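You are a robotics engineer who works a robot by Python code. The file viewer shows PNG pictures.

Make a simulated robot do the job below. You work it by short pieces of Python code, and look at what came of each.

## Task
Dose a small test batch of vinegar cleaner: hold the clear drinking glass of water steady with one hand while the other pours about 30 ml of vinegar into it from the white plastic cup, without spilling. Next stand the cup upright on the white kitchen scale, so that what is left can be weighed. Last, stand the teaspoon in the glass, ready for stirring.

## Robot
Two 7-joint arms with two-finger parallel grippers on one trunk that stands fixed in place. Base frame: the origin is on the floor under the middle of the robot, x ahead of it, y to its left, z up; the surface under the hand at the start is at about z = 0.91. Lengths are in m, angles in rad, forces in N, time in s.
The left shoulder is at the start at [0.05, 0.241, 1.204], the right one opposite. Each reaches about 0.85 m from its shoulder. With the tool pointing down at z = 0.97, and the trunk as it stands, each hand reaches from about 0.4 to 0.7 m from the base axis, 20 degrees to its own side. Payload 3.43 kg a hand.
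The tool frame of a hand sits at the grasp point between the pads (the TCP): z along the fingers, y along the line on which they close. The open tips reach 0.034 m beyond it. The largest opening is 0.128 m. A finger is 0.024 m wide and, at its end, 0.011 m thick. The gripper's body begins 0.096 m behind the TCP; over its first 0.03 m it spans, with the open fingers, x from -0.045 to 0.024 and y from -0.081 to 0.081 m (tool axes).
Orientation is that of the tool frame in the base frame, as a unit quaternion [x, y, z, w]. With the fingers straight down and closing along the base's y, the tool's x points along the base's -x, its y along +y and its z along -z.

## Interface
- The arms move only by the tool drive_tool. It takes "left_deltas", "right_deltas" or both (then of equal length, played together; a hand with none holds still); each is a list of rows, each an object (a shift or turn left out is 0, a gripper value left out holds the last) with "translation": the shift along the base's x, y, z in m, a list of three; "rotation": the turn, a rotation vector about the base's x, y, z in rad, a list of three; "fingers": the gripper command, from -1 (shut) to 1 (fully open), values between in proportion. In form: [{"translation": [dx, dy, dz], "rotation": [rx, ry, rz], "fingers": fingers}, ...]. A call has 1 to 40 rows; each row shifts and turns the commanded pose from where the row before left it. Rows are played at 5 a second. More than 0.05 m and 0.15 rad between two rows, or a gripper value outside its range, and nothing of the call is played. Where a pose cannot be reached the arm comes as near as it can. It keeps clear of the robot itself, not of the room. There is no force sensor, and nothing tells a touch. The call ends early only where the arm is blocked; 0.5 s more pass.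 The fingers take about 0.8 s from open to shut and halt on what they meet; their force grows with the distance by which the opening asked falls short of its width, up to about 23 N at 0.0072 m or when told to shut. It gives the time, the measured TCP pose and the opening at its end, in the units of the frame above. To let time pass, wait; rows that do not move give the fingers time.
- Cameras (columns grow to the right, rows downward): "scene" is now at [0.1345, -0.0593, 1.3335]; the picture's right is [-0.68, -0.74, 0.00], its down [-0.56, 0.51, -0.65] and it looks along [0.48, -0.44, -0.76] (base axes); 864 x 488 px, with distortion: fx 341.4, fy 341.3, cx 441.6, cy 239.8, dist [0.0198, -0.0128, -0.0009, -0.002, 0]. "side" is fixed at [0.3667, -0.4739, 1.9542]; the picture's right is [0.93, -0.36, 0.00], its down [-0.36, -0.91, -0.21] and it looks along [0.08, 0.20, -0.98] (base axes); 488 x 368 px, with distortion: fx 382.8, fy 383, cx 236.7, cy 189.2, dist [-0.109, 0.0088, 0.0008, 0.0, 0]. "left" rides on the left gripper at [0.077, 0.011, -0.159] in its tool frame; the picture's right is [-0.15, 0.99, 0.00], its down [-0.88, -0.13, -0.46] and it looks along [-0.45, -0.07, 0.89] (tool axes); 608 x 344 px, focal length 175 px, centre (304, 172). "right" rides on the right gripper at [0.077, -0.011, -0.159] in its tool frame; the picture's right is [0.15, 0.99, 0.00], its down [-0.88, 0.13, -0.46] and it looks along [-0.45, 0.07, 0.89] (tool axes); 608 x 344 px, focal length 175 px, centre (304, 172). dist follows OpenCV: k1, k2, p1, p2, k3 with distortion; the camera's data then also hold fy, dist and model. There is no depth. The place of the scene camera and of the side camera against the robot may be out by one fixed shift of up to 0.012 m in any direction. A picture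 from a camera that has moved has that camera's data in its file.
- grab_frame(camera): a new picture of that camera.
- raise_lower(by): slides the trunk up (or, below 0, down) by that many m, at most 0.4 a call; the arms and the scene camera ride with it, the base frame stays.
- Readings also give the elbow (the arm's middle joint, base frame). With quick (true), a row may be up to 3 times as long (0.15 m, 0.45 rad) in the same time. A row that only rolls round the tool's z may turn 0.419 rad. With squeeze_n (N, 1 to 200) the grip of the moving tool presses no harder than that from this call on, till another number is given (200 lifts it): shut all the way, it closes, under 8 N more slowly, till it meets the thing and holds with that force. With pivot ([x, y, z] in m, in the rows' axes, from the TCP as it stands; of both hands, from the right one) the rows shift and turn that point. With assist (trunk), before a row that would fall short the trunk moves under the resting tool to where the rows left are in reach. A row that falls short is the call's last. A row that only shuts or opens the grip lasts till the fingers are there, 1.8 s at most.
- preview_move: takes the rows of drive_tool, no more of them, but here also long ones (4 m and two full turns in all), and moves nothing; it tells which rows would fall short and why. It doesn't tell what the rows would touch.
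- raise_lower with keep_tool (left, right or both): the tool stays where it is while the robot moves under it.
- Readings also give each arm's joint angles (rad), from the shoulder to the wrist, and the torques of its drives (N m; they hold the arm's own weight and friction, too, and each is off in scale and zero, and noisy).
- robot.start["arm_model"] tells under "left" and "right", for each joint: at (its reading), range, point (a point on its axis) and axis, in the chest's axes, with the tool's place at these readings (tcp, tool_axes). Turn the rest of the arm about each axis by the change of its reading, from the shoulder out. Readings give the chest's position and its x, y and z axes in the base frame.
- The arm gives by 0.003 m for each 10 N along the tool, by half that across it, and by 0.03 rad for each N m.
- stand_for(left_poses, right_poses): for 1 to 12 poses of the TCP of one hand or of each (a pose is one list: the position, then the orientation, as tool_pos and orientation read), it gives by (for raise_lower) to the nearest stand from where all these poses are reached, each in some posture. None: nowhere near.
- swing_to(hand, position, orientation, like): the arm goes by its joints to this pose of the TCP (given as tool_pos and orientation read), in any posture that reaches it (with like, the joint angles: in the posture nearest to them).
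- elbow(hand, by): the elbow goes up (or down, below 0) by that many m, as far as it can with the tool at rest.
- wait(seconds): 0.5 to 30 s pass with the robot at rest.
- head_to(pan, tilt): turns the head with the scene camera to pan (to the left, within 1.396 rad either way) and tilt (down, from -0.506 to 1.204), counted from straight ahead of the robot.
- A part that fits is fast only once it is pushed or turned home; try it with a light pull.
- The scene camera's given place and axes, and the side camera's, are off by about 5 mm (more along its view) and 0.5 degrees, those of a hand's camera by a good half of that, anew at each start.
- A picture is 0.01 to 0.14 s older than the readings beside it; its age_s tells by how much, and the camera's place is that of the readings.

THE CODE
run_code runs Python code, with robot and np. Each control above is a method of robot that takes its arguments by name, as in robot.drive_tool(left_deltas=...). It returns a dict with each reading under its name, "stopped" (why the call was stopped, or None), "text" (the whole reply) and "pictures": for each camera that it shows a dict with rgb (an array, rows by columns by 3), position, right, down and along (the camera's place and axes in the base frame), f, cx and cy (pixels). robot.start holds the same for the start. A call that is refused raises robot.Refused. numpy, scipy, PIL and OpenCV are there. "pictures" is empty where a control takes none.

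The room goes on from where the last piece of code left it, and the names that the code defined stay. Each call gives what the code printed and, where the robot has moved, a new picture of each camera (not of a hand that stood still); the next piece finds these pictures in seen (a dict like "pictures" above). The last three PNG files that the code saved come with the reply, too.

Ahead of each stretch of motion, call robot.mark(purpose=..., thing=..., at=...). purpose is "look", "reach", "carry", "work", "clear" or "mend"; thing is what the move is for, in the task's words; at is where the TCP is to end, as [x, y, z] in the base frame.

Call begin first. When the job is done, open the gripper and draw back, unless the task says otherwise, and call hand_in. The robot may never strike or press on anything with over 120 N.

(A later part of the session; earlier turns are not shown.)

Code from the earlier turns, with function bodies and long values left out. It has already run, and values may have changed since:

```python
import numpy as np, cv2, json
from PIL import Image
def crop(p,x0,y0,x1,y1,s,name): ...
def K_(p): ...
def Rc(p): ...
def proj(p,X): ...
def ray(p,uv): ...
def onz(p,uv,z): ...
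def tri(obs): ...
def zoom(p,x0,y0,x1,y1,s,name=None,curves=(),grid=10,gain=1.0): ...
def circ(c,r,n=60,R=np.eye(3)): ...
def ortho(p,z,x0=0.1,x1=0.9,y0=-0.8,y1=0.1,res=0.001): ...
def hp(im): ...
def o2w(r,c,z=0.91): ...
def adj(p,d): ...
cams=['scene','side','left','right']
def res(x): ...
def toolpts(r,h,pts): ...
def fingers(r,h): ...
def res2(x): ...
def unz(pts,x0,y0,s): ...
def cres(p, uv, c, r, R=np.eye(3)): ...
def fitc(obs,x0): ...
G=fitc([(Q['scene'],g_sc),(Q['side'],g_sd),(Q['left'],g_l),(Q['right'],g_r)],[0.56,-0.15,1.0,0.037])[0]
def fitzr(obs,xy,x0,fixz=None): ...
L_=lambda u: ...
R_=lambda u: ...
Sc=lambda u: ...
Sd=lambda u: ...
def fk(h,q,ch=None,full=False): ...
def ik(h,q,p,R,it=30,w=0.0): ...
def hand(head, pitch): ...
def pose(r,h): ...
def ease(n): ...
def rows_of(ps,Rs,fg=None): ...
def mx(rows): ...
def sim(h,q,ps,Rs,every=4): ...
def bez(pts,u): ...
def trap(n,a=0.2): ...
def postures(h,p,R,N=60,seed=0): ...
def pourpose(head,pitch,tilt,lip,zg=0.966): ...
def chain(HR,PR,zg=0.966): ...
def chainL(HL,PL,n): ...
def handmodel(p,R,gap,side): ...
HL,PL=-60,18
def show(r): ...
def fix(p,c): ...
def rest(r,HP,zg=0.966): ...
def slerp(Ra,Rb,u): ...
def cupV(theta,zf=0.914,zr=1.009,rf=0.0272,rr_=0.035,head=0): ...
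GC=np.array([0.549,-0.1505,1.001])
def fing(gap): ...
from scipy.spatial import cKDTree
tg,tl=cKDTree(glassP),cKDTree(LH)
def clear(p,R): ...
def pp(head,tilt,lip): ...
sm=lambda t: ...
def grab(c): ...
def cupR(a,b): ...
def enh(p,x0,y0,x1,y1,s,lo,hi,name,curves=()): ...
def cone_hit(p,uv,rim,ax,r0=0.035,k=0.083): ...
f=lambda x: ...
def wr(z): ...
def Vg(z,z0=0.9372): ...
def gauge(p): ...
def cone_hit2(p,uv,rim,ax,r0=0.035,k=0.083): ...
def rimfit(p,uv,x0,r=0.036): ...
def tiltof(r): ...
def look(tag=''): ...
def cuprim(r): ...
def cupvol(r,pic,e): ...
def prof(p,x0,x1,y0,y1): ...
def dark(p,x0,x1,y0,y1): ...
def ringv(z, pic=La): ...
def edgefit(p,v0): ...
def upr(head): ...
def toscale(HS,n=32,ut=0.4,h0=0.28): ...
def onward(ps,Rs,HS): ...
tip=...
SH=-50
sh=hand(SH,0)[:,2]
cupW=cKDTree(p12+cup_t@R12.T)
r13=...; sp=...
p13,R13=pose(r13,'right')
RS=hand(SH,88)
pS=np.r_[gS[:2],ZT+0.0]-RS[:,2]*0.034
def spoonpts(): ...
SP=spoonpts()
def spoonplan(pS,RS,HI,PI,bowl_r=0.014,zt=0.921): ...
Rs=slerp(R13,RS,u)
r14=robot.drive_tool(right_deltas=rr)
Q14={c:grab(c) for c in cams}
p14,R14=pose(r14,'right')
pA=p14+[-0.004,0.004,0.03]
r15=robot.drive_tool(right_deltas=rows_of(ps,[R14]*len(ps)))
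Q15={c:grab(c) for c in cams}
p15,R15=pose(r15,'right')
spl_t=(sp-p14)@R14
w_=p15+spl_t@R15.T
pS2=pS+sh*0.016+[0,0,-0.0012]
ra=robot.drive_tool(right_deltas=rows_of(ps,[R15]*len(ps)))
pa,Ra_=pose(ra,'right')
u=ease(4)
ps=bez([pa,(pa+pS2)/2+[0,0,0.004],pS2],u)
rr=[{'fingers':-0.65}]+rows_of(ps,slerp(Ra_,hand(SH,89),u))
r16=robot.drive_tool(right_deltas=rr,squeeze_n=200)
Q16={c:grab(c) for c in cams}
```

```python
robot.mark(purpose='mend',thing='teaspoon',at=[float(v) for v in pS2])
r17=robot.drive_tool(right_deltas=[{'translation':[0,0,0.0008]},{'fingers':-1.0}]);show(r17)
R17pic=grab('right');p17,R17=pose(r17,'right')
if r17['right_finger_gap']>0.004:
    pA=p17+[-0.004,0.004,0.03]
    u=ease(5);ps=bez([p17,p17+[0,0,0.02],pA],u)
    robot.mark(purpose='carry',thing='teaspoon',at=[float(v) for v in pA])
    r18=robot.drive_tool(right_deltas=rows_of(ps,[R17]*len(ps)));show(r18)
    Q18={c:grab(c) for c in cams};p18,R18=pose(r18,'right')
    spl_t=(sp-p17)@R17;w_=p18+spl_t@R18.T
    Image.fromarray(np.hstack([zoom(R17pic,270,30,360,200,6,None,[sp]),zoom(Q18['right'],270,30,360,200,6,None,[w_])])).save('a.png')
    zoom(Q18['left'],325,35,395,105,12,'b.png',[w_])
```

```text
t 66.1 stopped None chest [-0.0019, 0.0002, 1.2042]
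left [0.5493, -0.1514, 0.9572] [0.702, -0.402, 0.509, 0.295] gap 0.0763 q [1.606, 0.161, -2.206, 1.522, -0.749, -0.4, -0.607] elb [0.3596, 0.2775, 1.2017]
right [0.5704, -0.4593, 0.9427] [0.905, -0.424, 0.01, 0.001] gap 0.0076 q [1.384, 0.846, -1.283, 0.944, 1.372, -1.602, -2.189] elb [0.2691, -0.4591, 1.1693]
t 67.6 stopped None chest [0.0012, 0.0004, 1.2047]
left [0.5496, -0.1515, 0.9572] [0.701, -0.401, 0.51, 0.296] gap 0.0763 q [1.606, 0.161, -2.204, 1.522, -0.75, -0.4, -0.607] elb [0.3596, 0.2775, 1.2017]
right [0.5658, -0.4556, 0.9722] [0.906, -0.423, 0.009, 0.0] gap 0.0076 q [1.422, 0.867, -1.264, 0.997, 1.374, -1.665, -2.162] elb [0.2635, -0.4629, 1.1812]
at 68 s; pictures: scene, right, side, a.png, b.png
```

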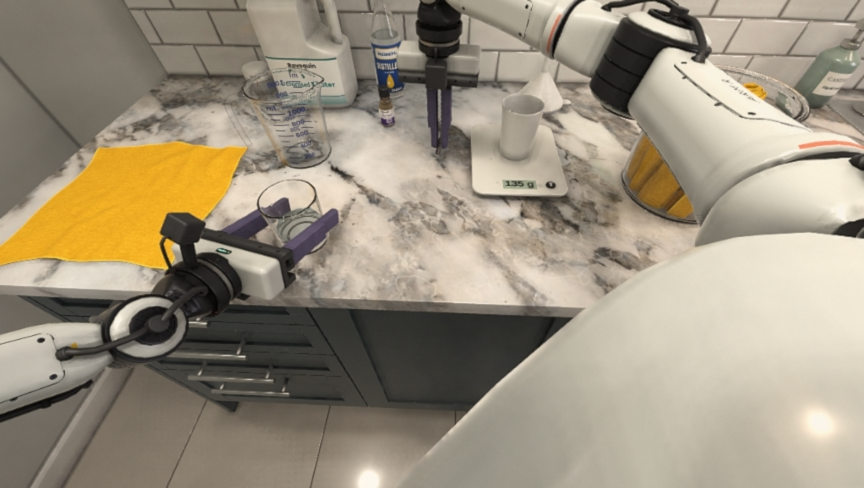

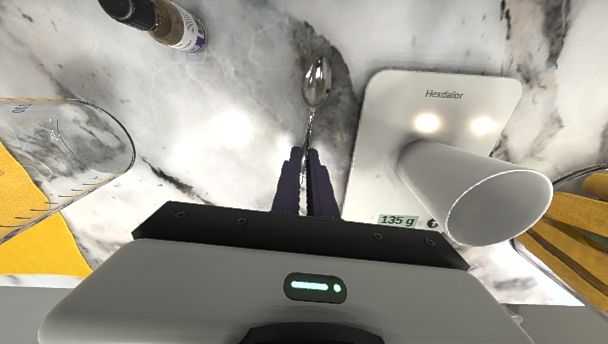

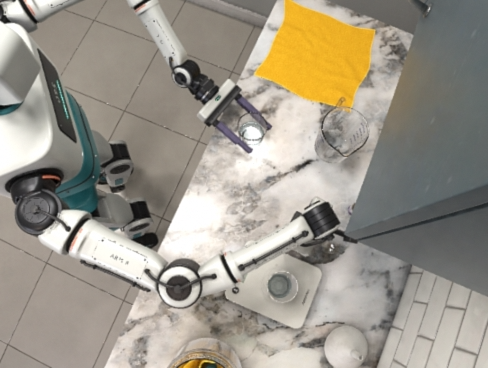

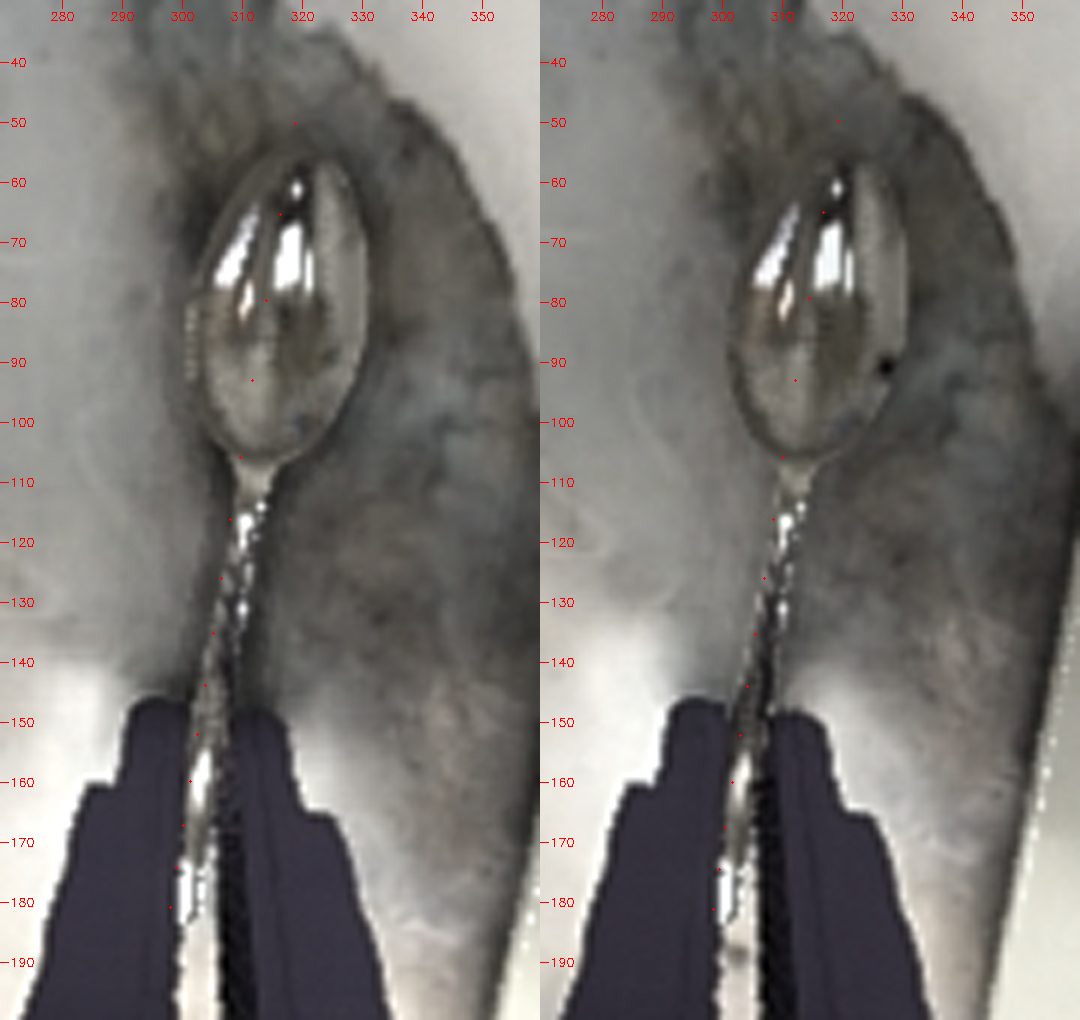

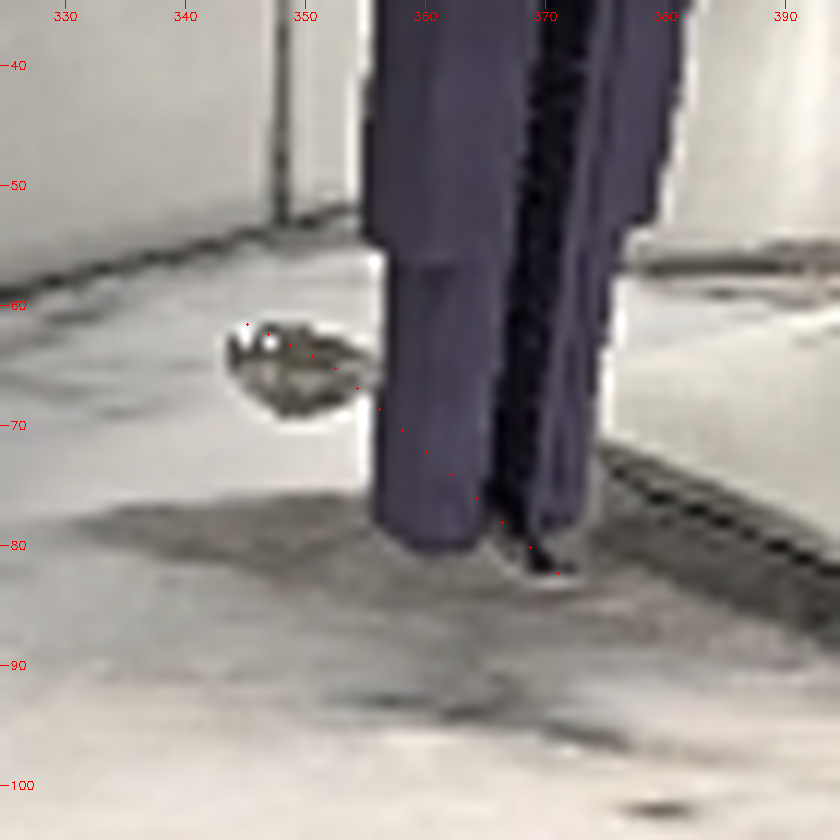

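```python
SP2=SP-sh*0.002
sp_t=(SP2-p17)@R17;tip_t=R17.T@(tip[0]-sh*0.002-p17);spl_t=(sp-sh*0.002-p17)@R17
HI,PI=-110,160
RI=hand(HI,PI);hi=hand(HI,0)[:,2]
hd_=RI@(spl_t[9]-spl_t[0]);print('lean',np.degrees(np.arccos(-hd_[2]/np.linalg.norm(hd_))))
glassIn=cKDTree(np.vstack([circ([GC[0],GC[1],z],0.038-(1.001-z)*0.055,120) for z in np.linspace(0.917,1.001,43)]))
def clr(p,R,g=0.008):
    s_=p+sp_t@R.T;hw=np.vstack([p+fing(g)@R.T,handmodel(p,R,g,-1)]);top=hw[hw[:,0]-hw[:,1]>1.0]
    return np.round([glassIn.query(s_)[0].min(),glassIn.query(hw)[0].min(),tl.query(np.vstack([s_,hw]))[0].min(),cupW.query(np.vstack([s_,hw]))[0].min(),s_[:,2].min(),hw[:,2].min(),top[:,2].max() if len(top) else 0],3)
tipU=np.r_[(GC+hi*0.008)[:2],1.018];pU=tipU-RI@tip_t
for br in(0.014,0.018,0.022):
    for zt in(0.918,0.922,0.926):
        pF=np.r_[(GC+hi*br)[:2],zt]-RI@tip_t;print(br,zt,np.round(pF,3),clr(pF,RI),clr(pF,RI,0.022)[1])
n=27;u=trap(n,0.22)
ps=bez([p18,p18+[-0.035,0.035,0.035],[0.51,-0.30,1.07],pU+[-0.005,-0.08,0.035],pU],u)
Rs=[hand(SH+(HI-SH)*sm(np.clip((t-0.03)/0.7,0,1)),89+(PI-89)*sm(np.clip((t-0.18)/0.78,0,1))) for t in u];Rs[0]=R18
cl=np.array([clr(p,R) for p,R in zip(ps,Rs)])
for i in range(0,n+1,2):print(i,np.round(ps[i],3),cl[i])
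rr=rows_of(ps,Rs);print(mx(rr))
pF=np.r_[(GC+hi*0.018)[:2],0.922]-RI@tip_t
pv=robot.preview_move(right_deltas=rows_of(np.array(list(ps)+[pF]),Rs+[RI]))['text'];print(pv)
if pv=='every row is in reach' and cl[:,:4].min()>0.015 and cl[:,4].min()>0.93 and cl[:,6].max()<1.33:
    robot.mark(purpose='carry',thing='teaspoon into the glass',at=[float(v) for v in pF])
    r19=robot.drive_tool(right_deltas=rr);show(r19)
    Q19={c:grab(c) for c in cams};p19,R19=pose(r19,'right');w_=p19+spl_t@R19.T
    zoom(Q19['left'],235,0,385,225,5,'a.png',[w_])
    zoom(Q19['right'],240,0,380,200,5,'b.png',[w_,circ(GC,0.039)])
    zoom(Q19['scene'],210,60,370,270,5,'c.png',[w_])
```

```text
lean 25.90205869907031
0.014 0.918 [ 0.55  -0.152  1.022] [0.017 0.006 0.024 0.112 0.918 0.98  0.   ] 0.002
0.014 0.922 [ 0.55  -0.152  1.026] [0.017 0.006 0.023 0.113 0.922 0.984 0.   ] 0.003
0.014 0.926 [ 0.55  -0.152  1.03 ] [0.018 0.009 0.022 0.115 0.926 0.988 0.   ] 0.006
0.018 0.918 [ 0.549 -0.155  1.022] [0.014 0.009 0.021 0.108 0.918 0.98  0.   ] 0.004
0.018 0.922 [ 0.549 -0.155  1.026] [0.014 0.01  0.02  0.11  0.922 0.984 0.   ] 0.005
0.018 0.926 [ 0.549 -0.155  1.03 ] [0.015 0.011 0.019 0.112 0.926 0.988 0.   ] 0.008
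0.022 0.918 [ 0.547 -0.159  1.022] [0.011 0.012 0.018 0.105 0.918 0.98  0.   ] 0.007
0.022 0.922 [ 0.547 -0.159  1.026] [0.011 0.013 0.017 0.107 0.922 0.984 0.   ] 0.008
0.022 0.926 [ 0.547 -0.159  1.03 ] [0.011 0.014 0.016 0.109 0.926 0.988 0.   ] 0.01
0 [ 0.566 -0.456  0.972] [0.241 0.195 0.206 0.048 0.941 0.938 1.253]
2 [ 0.565 -0.454  0.973] [0.24  0.194 0.205 0.05  0.943 0.939 1.254]
4 [ 0.558 -0.446  0.981] [0.231 0.188 0.2   0.056 0.95  0.947 1.262]
6 [ 0.548 -0.426  0.996] [0.21  0.179 0.188 0.074 0.965 0.962 1.277]
8 [ 0.539 -0.399  1.015] [0.179 0.176 0.16  0.095 0.982 0.981 1.294]
10 [ 0.533 -0.369  1.035] [0.144 0.16  0.133 0.096 0.994 1.    1.311]
12 [ 0.531 -0.336  1.057] [0.113 0.128 0.117 0.113 1.002 1.021 1.323]
14 [ 0.531 -0.303  1.079] [0.098 0.104 0.117 0.149 1.008 1.043 1.325]
16 [ 0.534 -0.27   1.099] [0.101 0.093 0.115 0.146 1.014 1.064 0.   ]
18 [ 0.538 -0.238  1.115] [0.077 0.088 0.087 0.144 1.019 1.084 0.   ]
20 [ 0.543 -0.207  1.126] [0.044 0.098 0.07  0.144 1.024 1.099 0.   ]
22 [ 0.549 -0.177  1.13 ] [0.025 0.105 0.062 0.159 1.026 1.09  0.   ]
24 [ 0.551 -0.155  1.126] [0.029 0.101 0.057 0.176 1.021 1.083 0.   ]
26 [ 0.552 -0.146  1.122] [0.033 0.098 0.055 0.181 1.018 1.08  0.   ]
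(np.float64(0.0198), np.float64(0.145))
every row is in reach
t 73.1 stopped None chest [0.0011, 0.0004, 1.2046]
left [0.5496, -0.1515, 0.9572] [0.702, -0.401, 0.509, 0.295] gap 0.0763 q [1.607, 0.161, -2.206, 1.524, -0.749, -0.4, -0.609] elb [0.3596, 0.2775, 1.2017]
right [0.5537, -0.1459, 1.1228] [-0.473, 0.67, 0.328, 0.468] gap 0.0076 q [1.066, 0.97, -0.871, 1.651, 2.142, -0.923, -0.864] elb [0.2218, -0.4893, 1.1279]
at 73 s; pictures: scene, right, side, a.png, b.png, c.png
```

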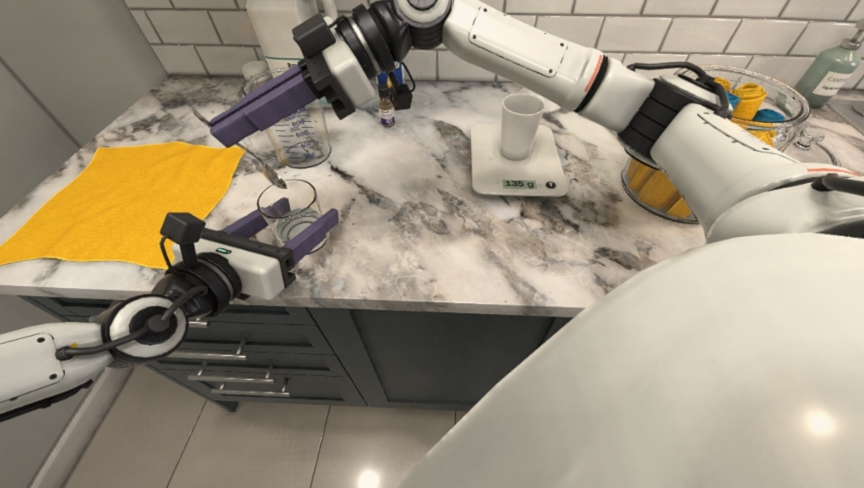

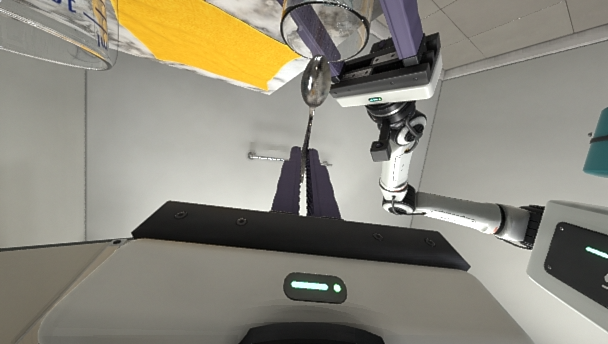

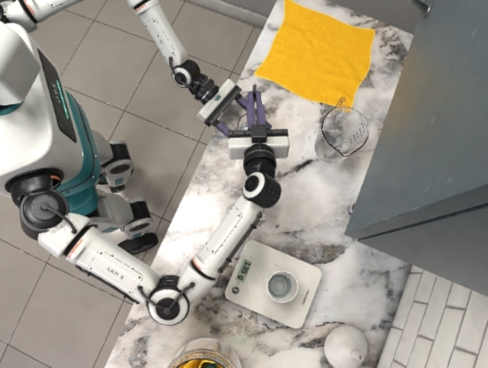

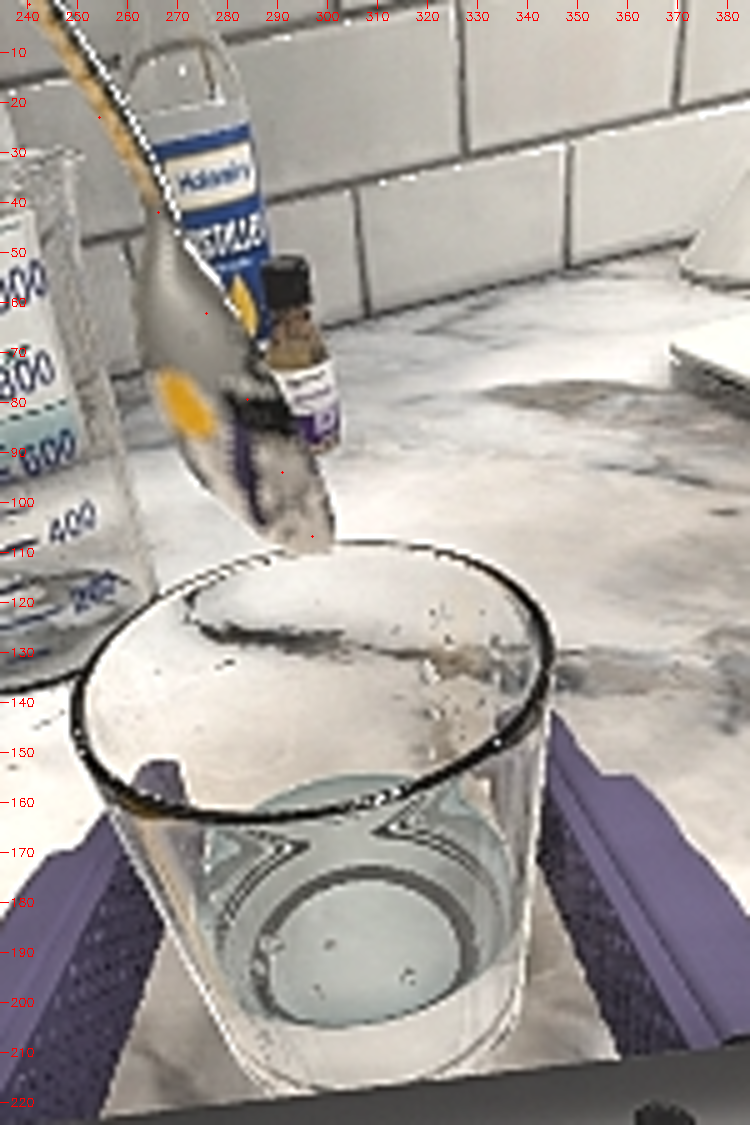

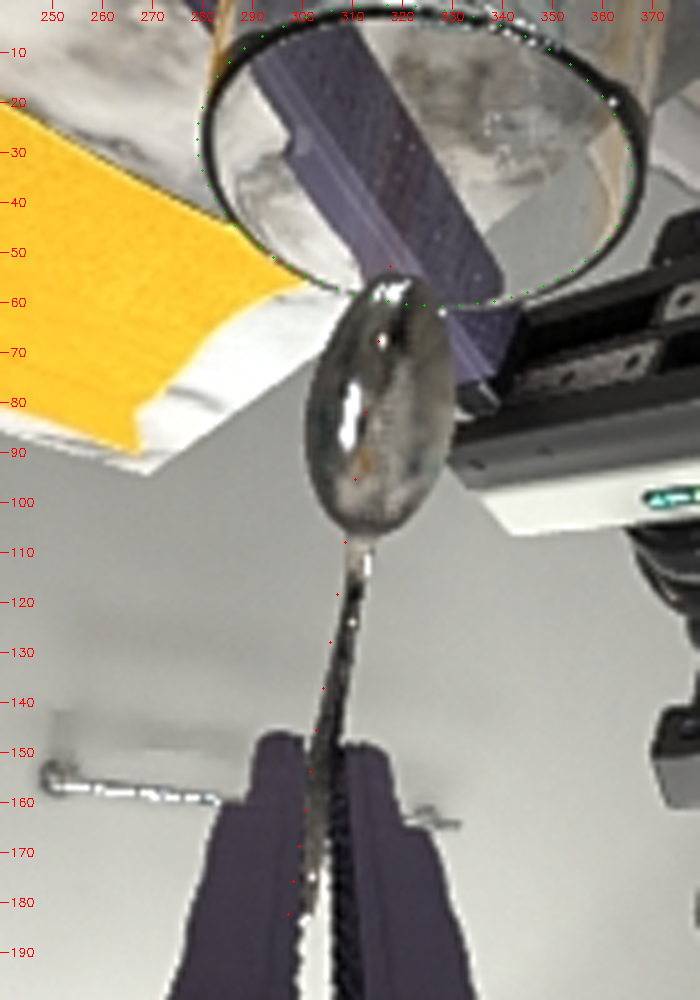

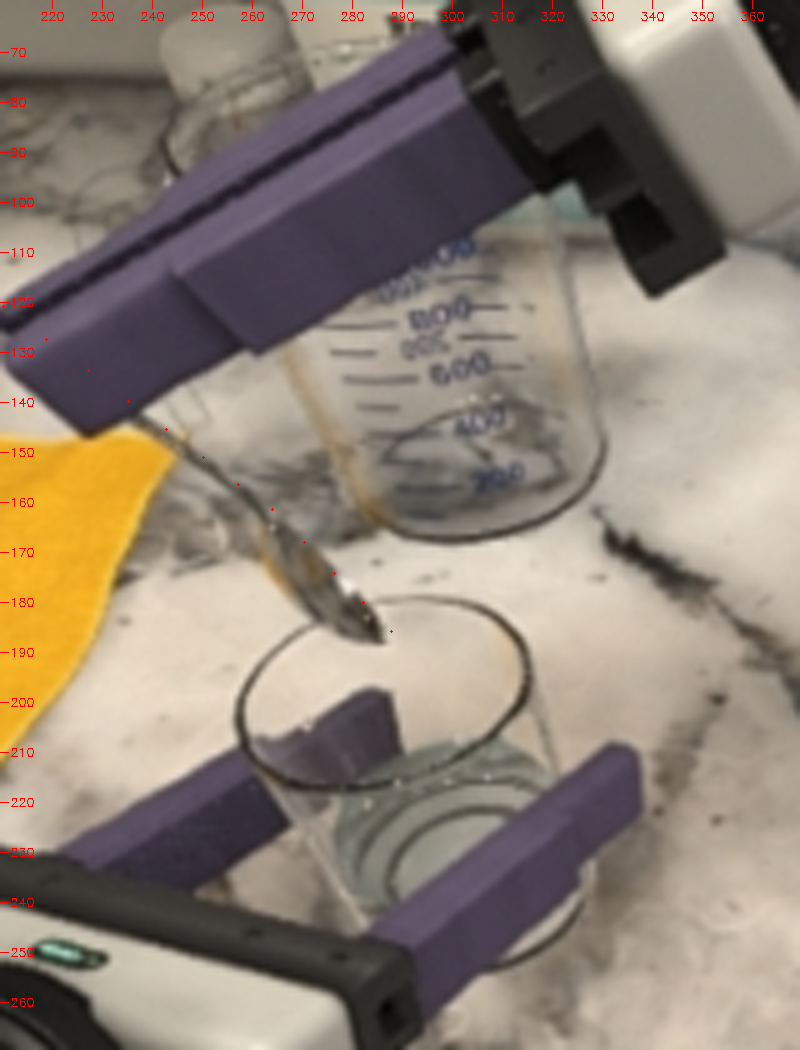

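```python
pF=np.r_[(GC+hi*0.021)[:2],0.9225]-RI@tip_t
u=trap(12,0.35);ps=bez([p19,p19+[0,0,-0.03]+hi*0.008,pF+[0,0,0.03],pF],u);Rs=slerp(R19,RI,u)
print(np.min([clr(p,R) for p,R in zip(ps,Rs)],0))
hw=np.vstack([pF+fing(0.02)@RI.T,handmodel(pF,RI,0.02,-1)]);print('hand to left hand',tl.query(hw)[0].min())
rr=rows_of(ps,Rs)
robot.mark(purpose='carry',thing='teaspoon into the glass',at=[float(v) for v in pF])
r20=robot.drive_tool(right_deltas=rr);show(r20);print(pF)
Q20={c:grab(c) for c in cams};p20,R20=pose(r20,'right');w_=p20+spl_t@R20.T
zoom(Q20['left'],220,30,385,225,5,'a.png',[w_])
zoom(Q20['right'],240,20,380,200,5,'b.png',[w_,circ(GC,0.039)])
zoom(Q20['scene'],220,120,370,270,6,'c.png',[w_])
```

```text
[0.012 0.012 0.017 0.108 0.923 0.984 0.   ]
hand to left hand 0.03289535412050004
t 75.6 stopped None chest [0.0004, 0.0, 1.2051]
left [0.5496, -0.1515, 0.9572] [0.702, -0.401, 0.509, 0.295] gap 0.0763 q [1.609, 0.161, -2.206, 1.525, -0.745, -0.4, -0.609] elb [0.3596, 0.2775, 1.2017]
right [0.5475, -0.1576, 1.0272] [-0.469, 0.671, 0.33, 0.469] gap 0.0076 q [0.843, 0.974, -0.86, 1.62, 2.196, -0.845, -1.105] elb [0.1993, -0.4889, 1.0913]
[ 0.54749513 -0.15830164  1.02680104]
at 76 s; pictures: scene, right, side, a.png, b.png, c.png
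```

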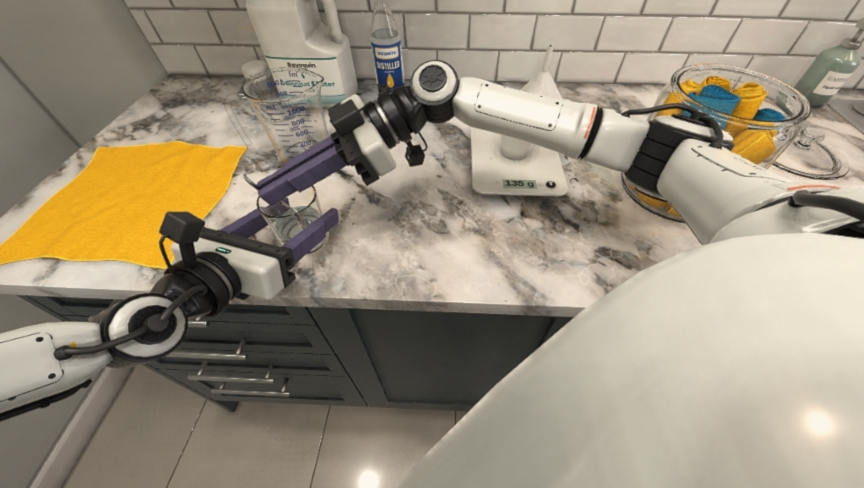

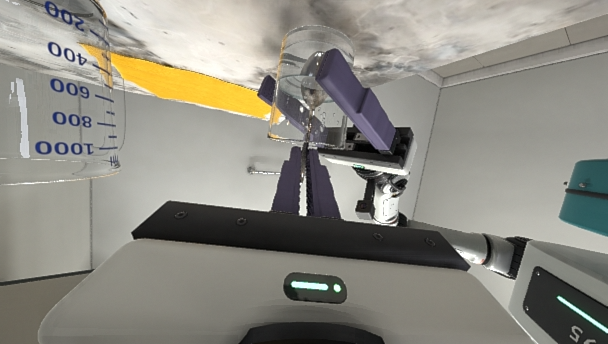

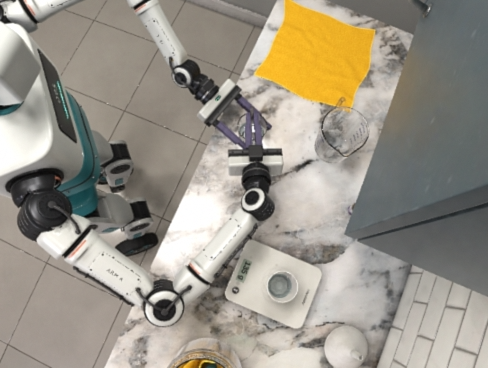

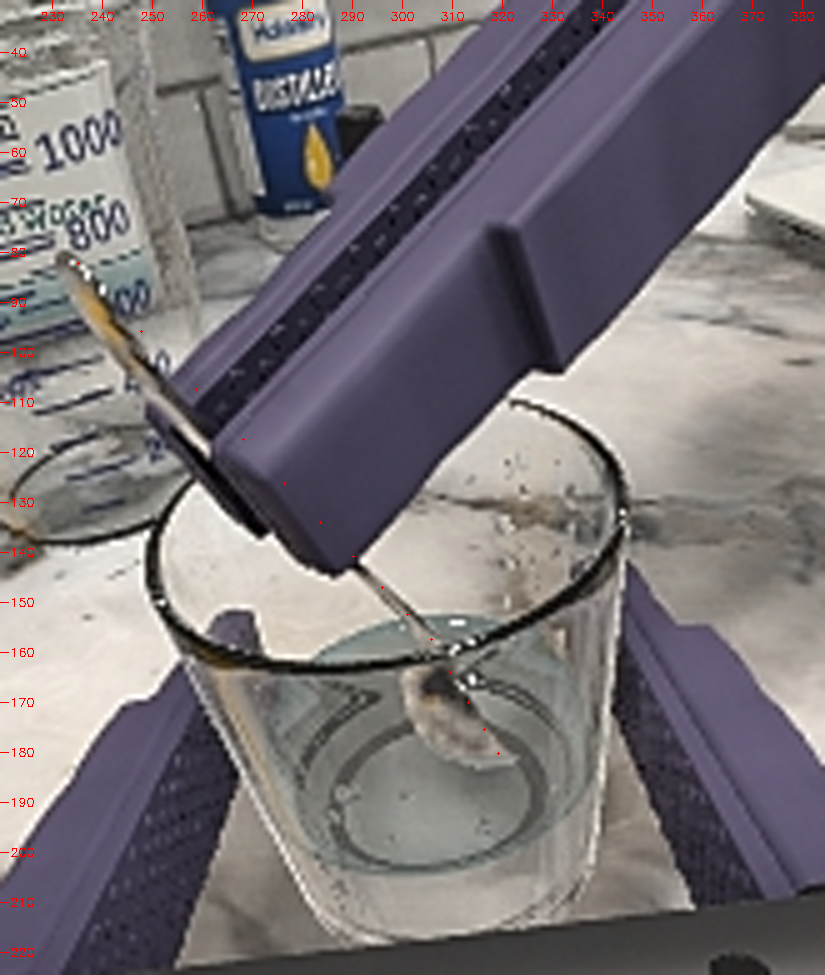

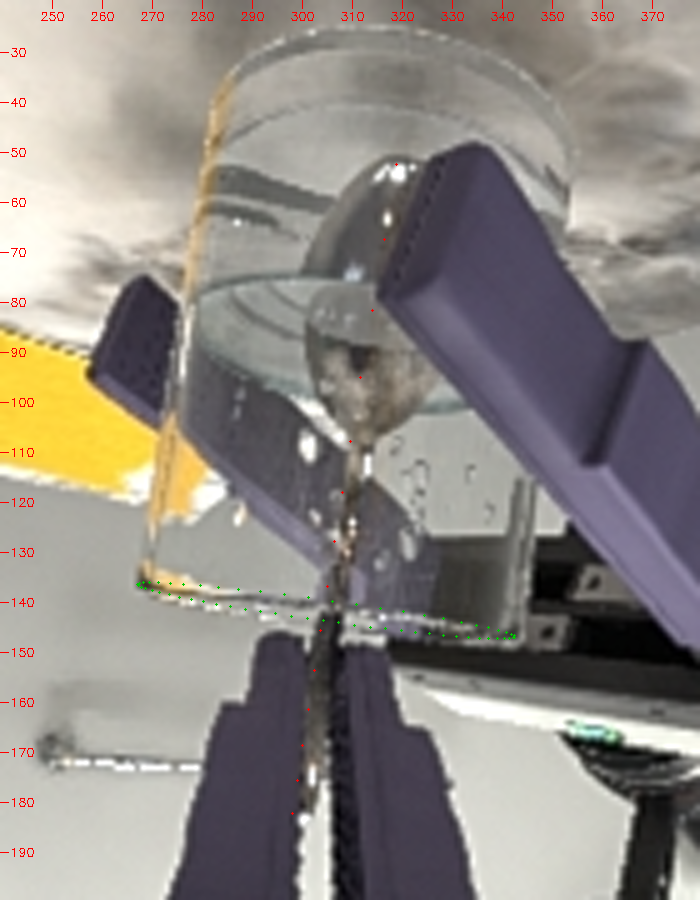

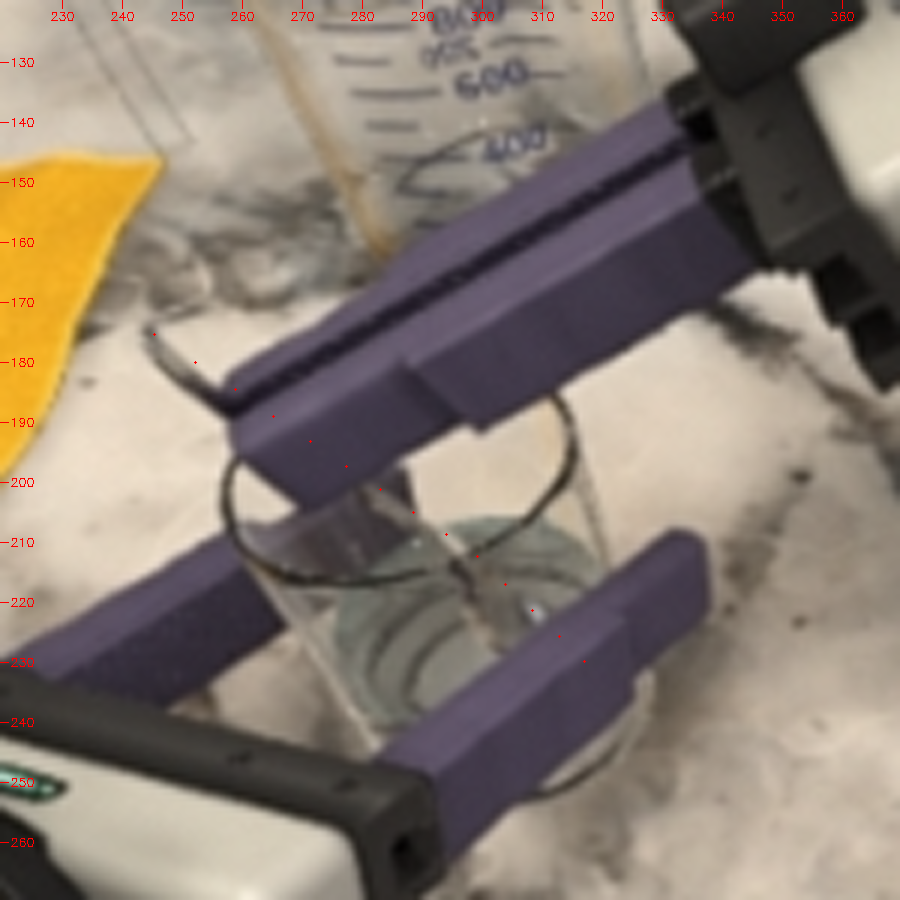

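```python
pO=p20+hi*0.13+[0,0,0.10]
u=trap(11,0.35);ps=bez([p20,p20-RI[:,2]*0.04+[0,0,0.012],pO],u)
fg=np.interp(u,[0,0.35,1],[-0.66,-0.66,0.6])
rr=rows_of(ps,[R20]*len(ps),fg)
for p,f_ in list(zip(ps,fg))[::2]:print(np.round(p,3),clr(p,R20,(f_+1)*0.064)[[1,3]])
pv=robot.preview_move(right_deltas=rr)['text'];print(pv)
if pv=='every row is in reach':
    robot.mark(purpose='clear',thing='teaspoon',at=[float(v) for v in pO])
    r21=robot.drive_tool(right_deltas=[{'fingers':-0.66},{'fingers':-0.66}]+rr);show(r21)
    Q21={c:grab(c) for c in cams}
    zoom(Q21['left'],190,50,385,225,5,'a.png')
    zoom(Q21['scene'],220,140,370,270,6,'c.png')
```

```text
[ 0.548 -0.158  1.027] [0.007 0.108]
[ 0.546 -0.162  1.03 ] [0.011 0.106]
[ 0.538 -0.182  1.046] [0.026 0.099]
[ 0.527 -0.215  1.072] [0.048 0.098]
[ 0.512 -0.254  1.105] [0.097 0.074]
[ 0.504 -0.278  1.126] [0.13  0.076]
every row is in reach
t 79.7 stopped None chest [0.0004, 0.0, 1.2049]
left [0.5496, -0.1515, 0.9572] [0.702, -0.401, 0.509, 0.295] gap 0.0763 q [1.611, 0.161, -2.206, 1.525, -0.745, -0.4, -0.609] elb [0.3596, 0.2775, 1.2017]
right [0.5019, -0.2798, 1.1271] [-0.466, 0.671, 0.332, 0.472] gap 0.1052 q [0.85, 1.288, -0.675, 1.621, 2.463, -1.115, -1.145] elb [0.1326, -0.5357, 1.1528]
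at 80 s; pictures: scene, right, side, a.png, c.png
```

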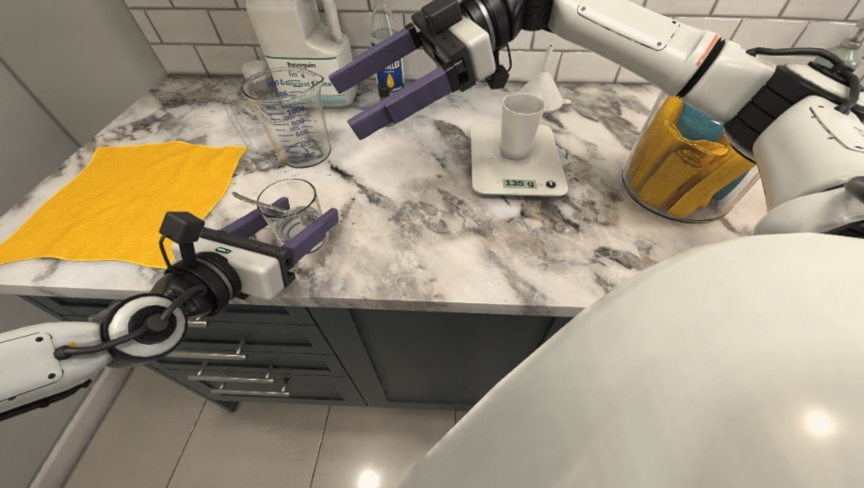

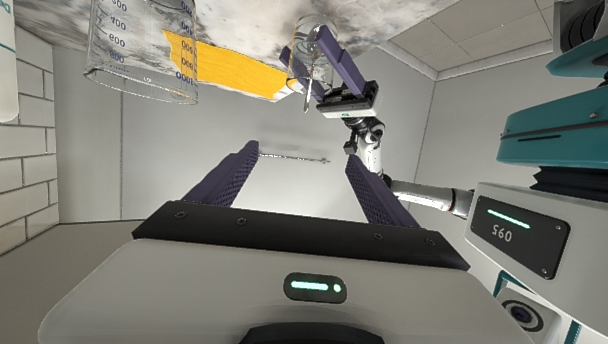

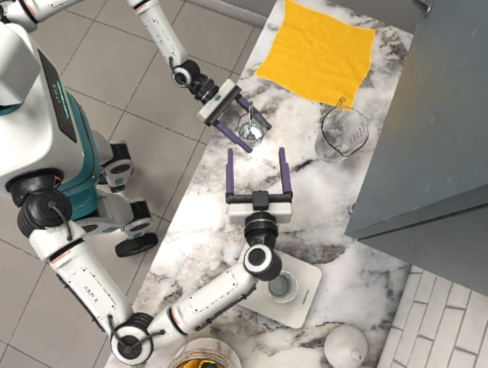

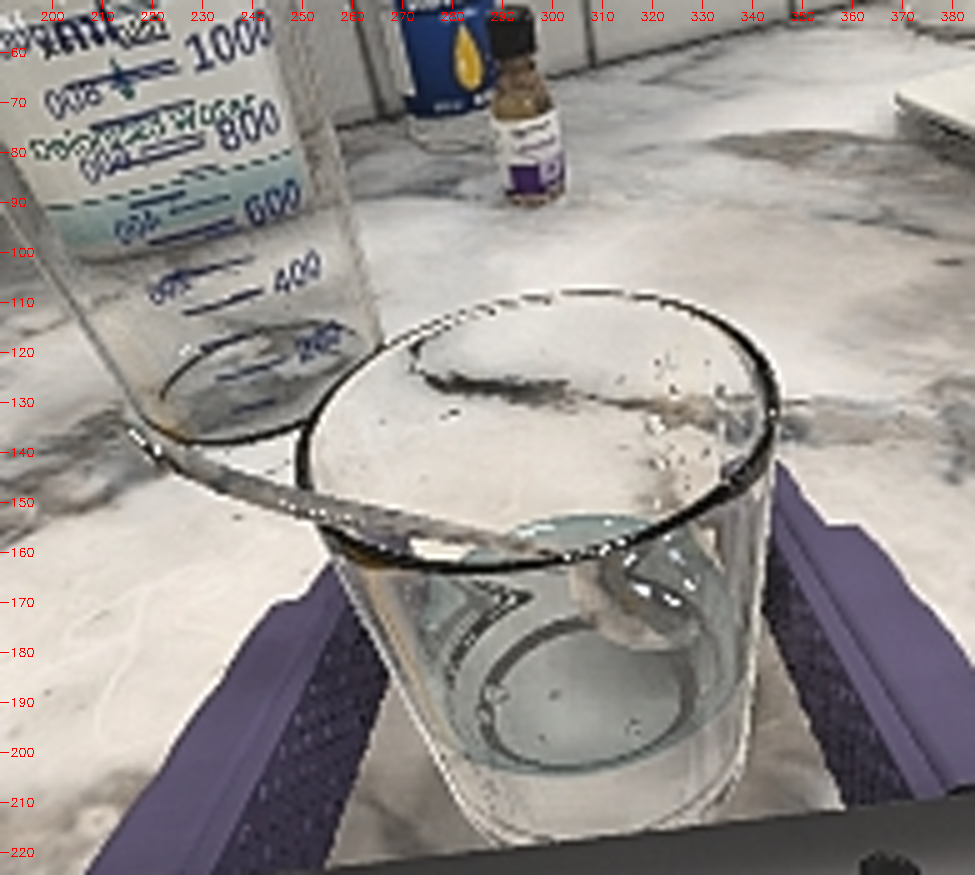

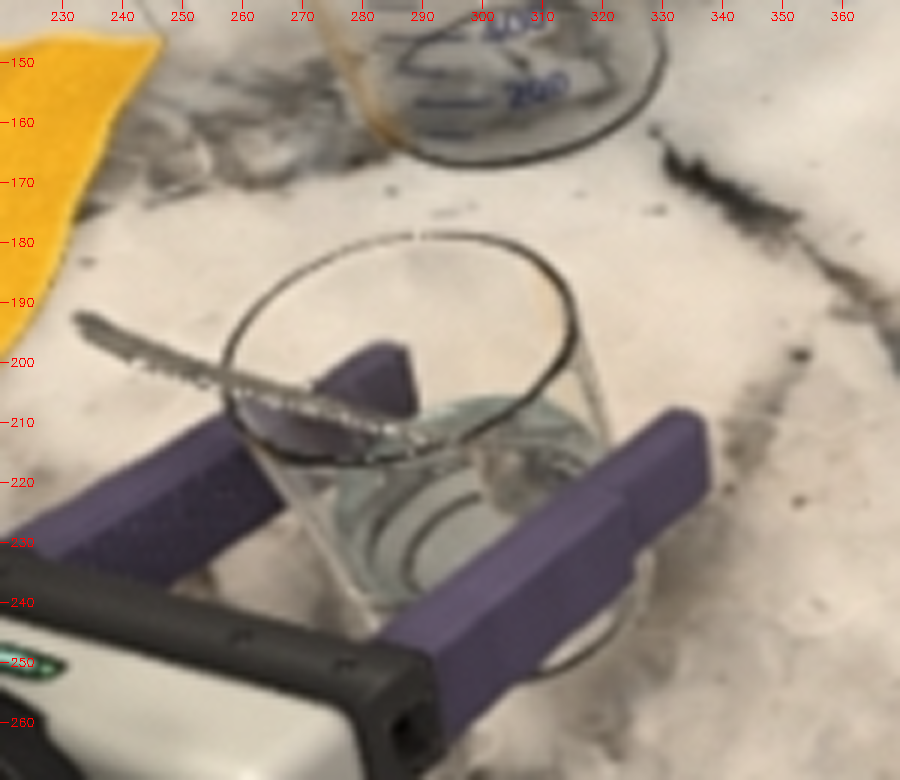

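```python
he=tri([(Q21['left'],(216,136)),(Q21['scene'],(232,192.3))]);print(he)
pL,RLc=pose(r21,'left');hl=hand(HL,0)[:,2]
spn=cKDTree(np.linspace(he[0],np.r_[(GC+hi*0.03)[:2],0.922],60))
pE=pL-hl*0.17+[0,0,0.075]
u=trap(11,0.35);ps=bez([pL,pL-hl*0.10+[0,0,0.015],pE],u)
cl=[]
for p in ps:
    hw=np.vstack([p+fing(0.12)@RLc.T,handmodel(p,RLc,0.12,1)]);cl.append([spn.query(hw)[0].min(),tg.query(hw)[0].min(),hw[:,2].min()])
cl=np.array(cl);print(np.round(cl.min(0),3))
rl=[{'fingers':0.9}]+rows_of(ps,[RLc]*len(ps))
pv=robot.preview_move(left_deltas=rl)['text'];print(pv)
if pv=='every row is in reach' and cl[:,:2].min()>0.012:
    robot.mark(purpose='clear',thing='clear drinking glass',at=[float(v) for v in pE])
    r22=robot.drive_tool(left_deltas=rl);show(r22)
    Q22={c:grab(c) for c in cams}
    zoom(Q22['scene'],200,60,600,300,4,'a.png',[circ(G[:3],G[3])],grid=50)
    zoom(Q22['left'],230,60,440,210,6,'b.png')
```

```text
(array([ 0.5676347 , -0.09620949,  1.02901863]), [array([-1.9, -1.2]), array([0.8, 0.7])])
[0.04  0.021 0.934]
every row is in reach
t 83.4 stopped None chest [0.0007, 0.0002, 1.2045]
left [0.4648, -0.0048, 1.032] [0.702, -0.401, 0.51, 0.295] gap 0.1215 q [1.871, 0.724, -2.297, 2.162, -0.696, -0.393, -0.827] elb [0.2848, 0.4338, 1.2649]
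right [0.5018, -0.2797, 1.127] [-0.466, 0.671, 0.331, 0.472] gap 0.1017 q [0.846, 1.288, -0.675, 1.621, 2.463, -1.114, -1.148] elb [0.1359, -0.5326, 1.1486]
at 83 s; pictures: scene, right, left, side, a.png, b.png
```

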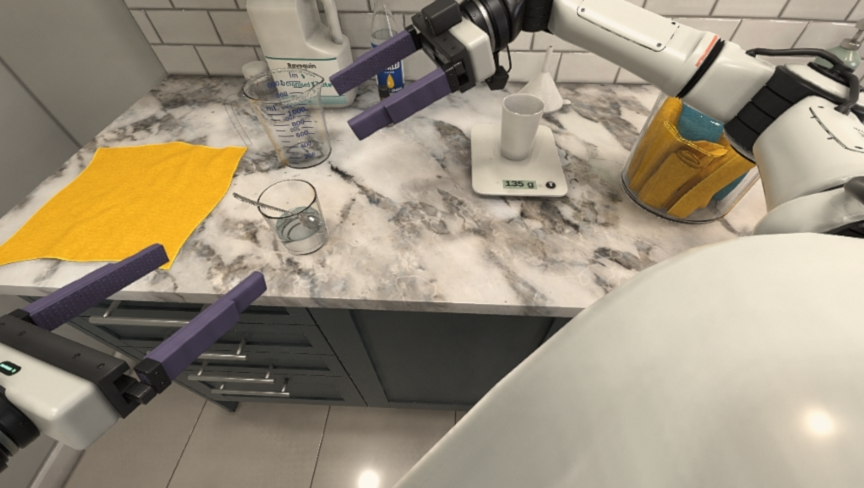

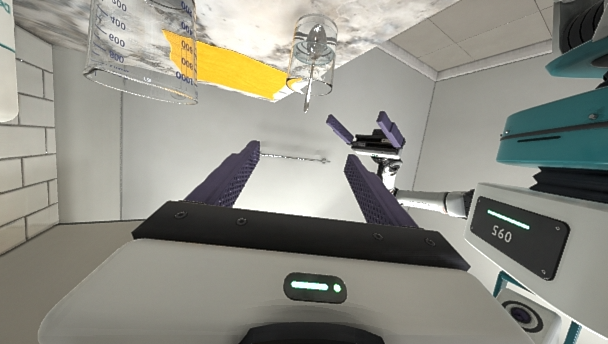

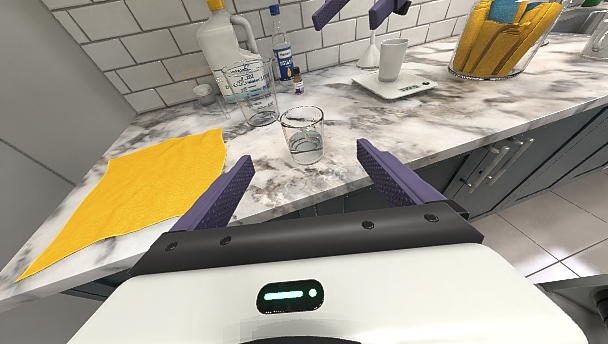

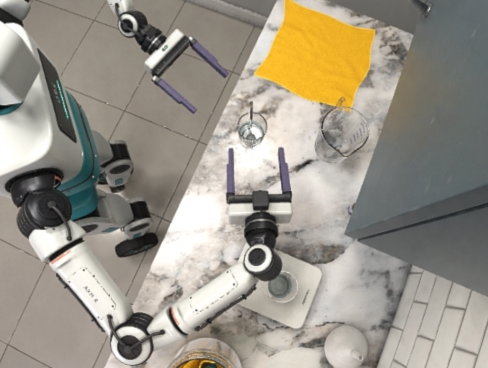

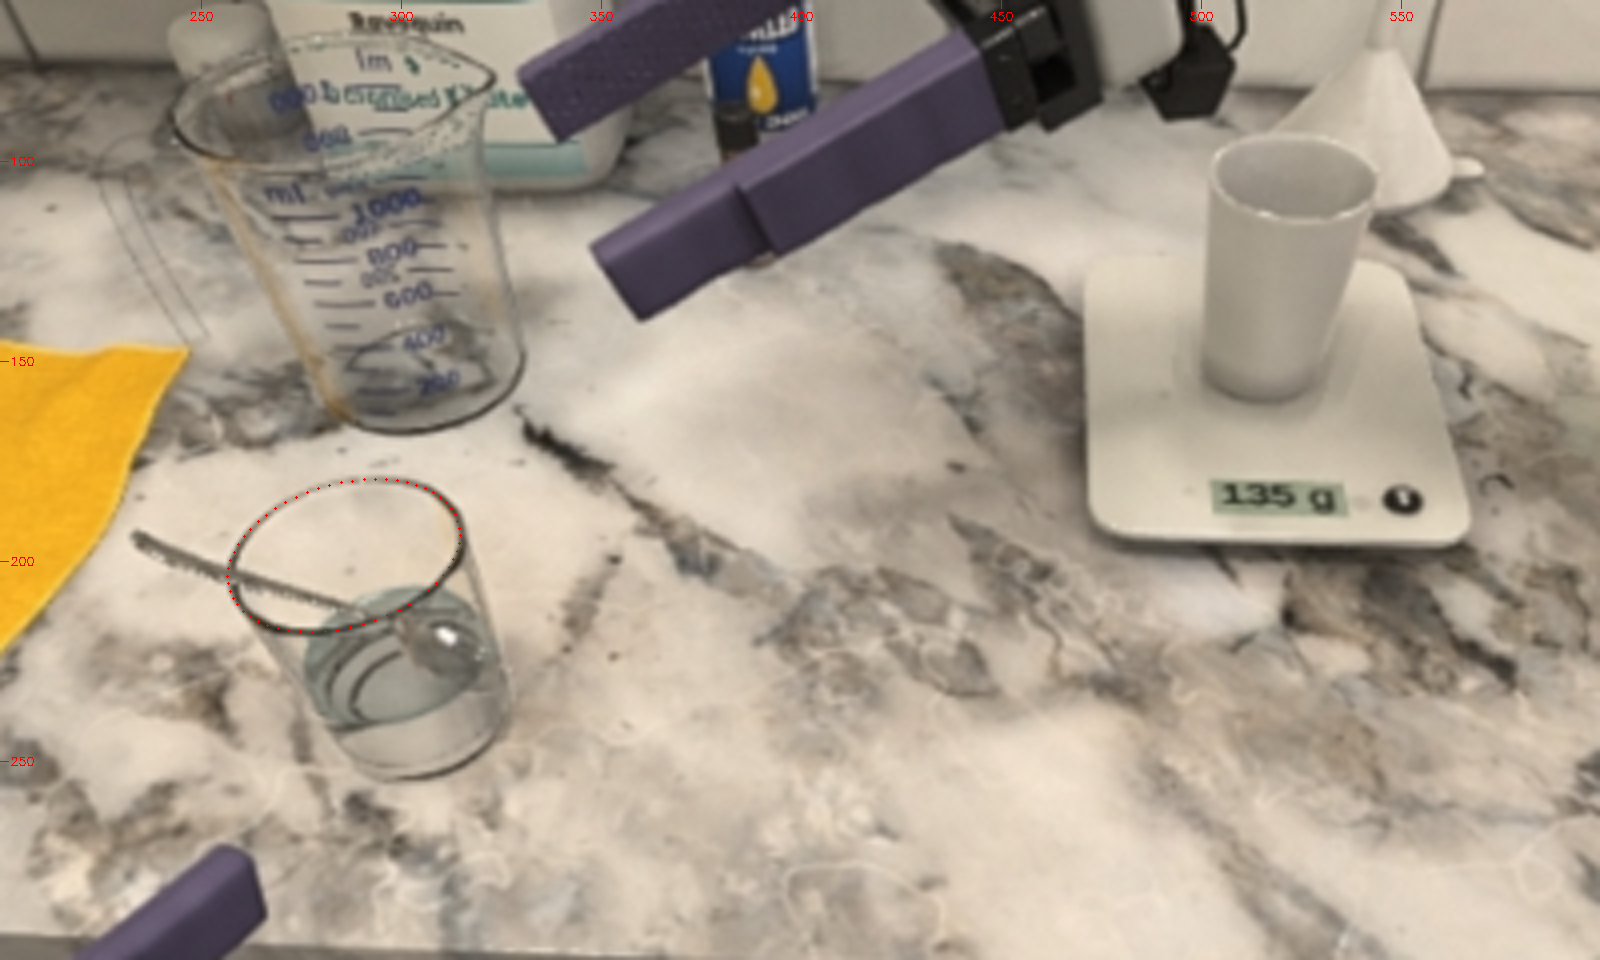

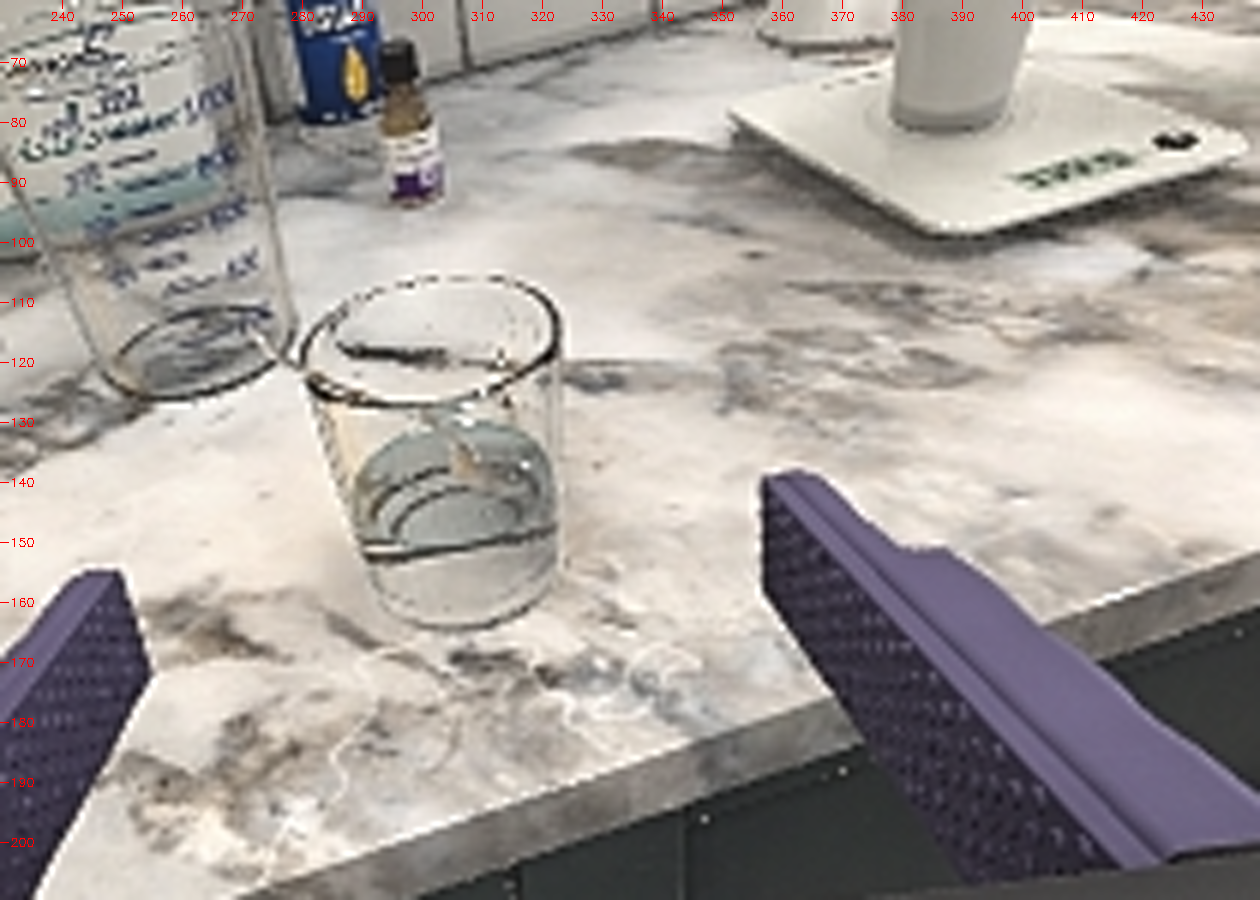

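Request:
hand_in()

```text
Handed in.
```

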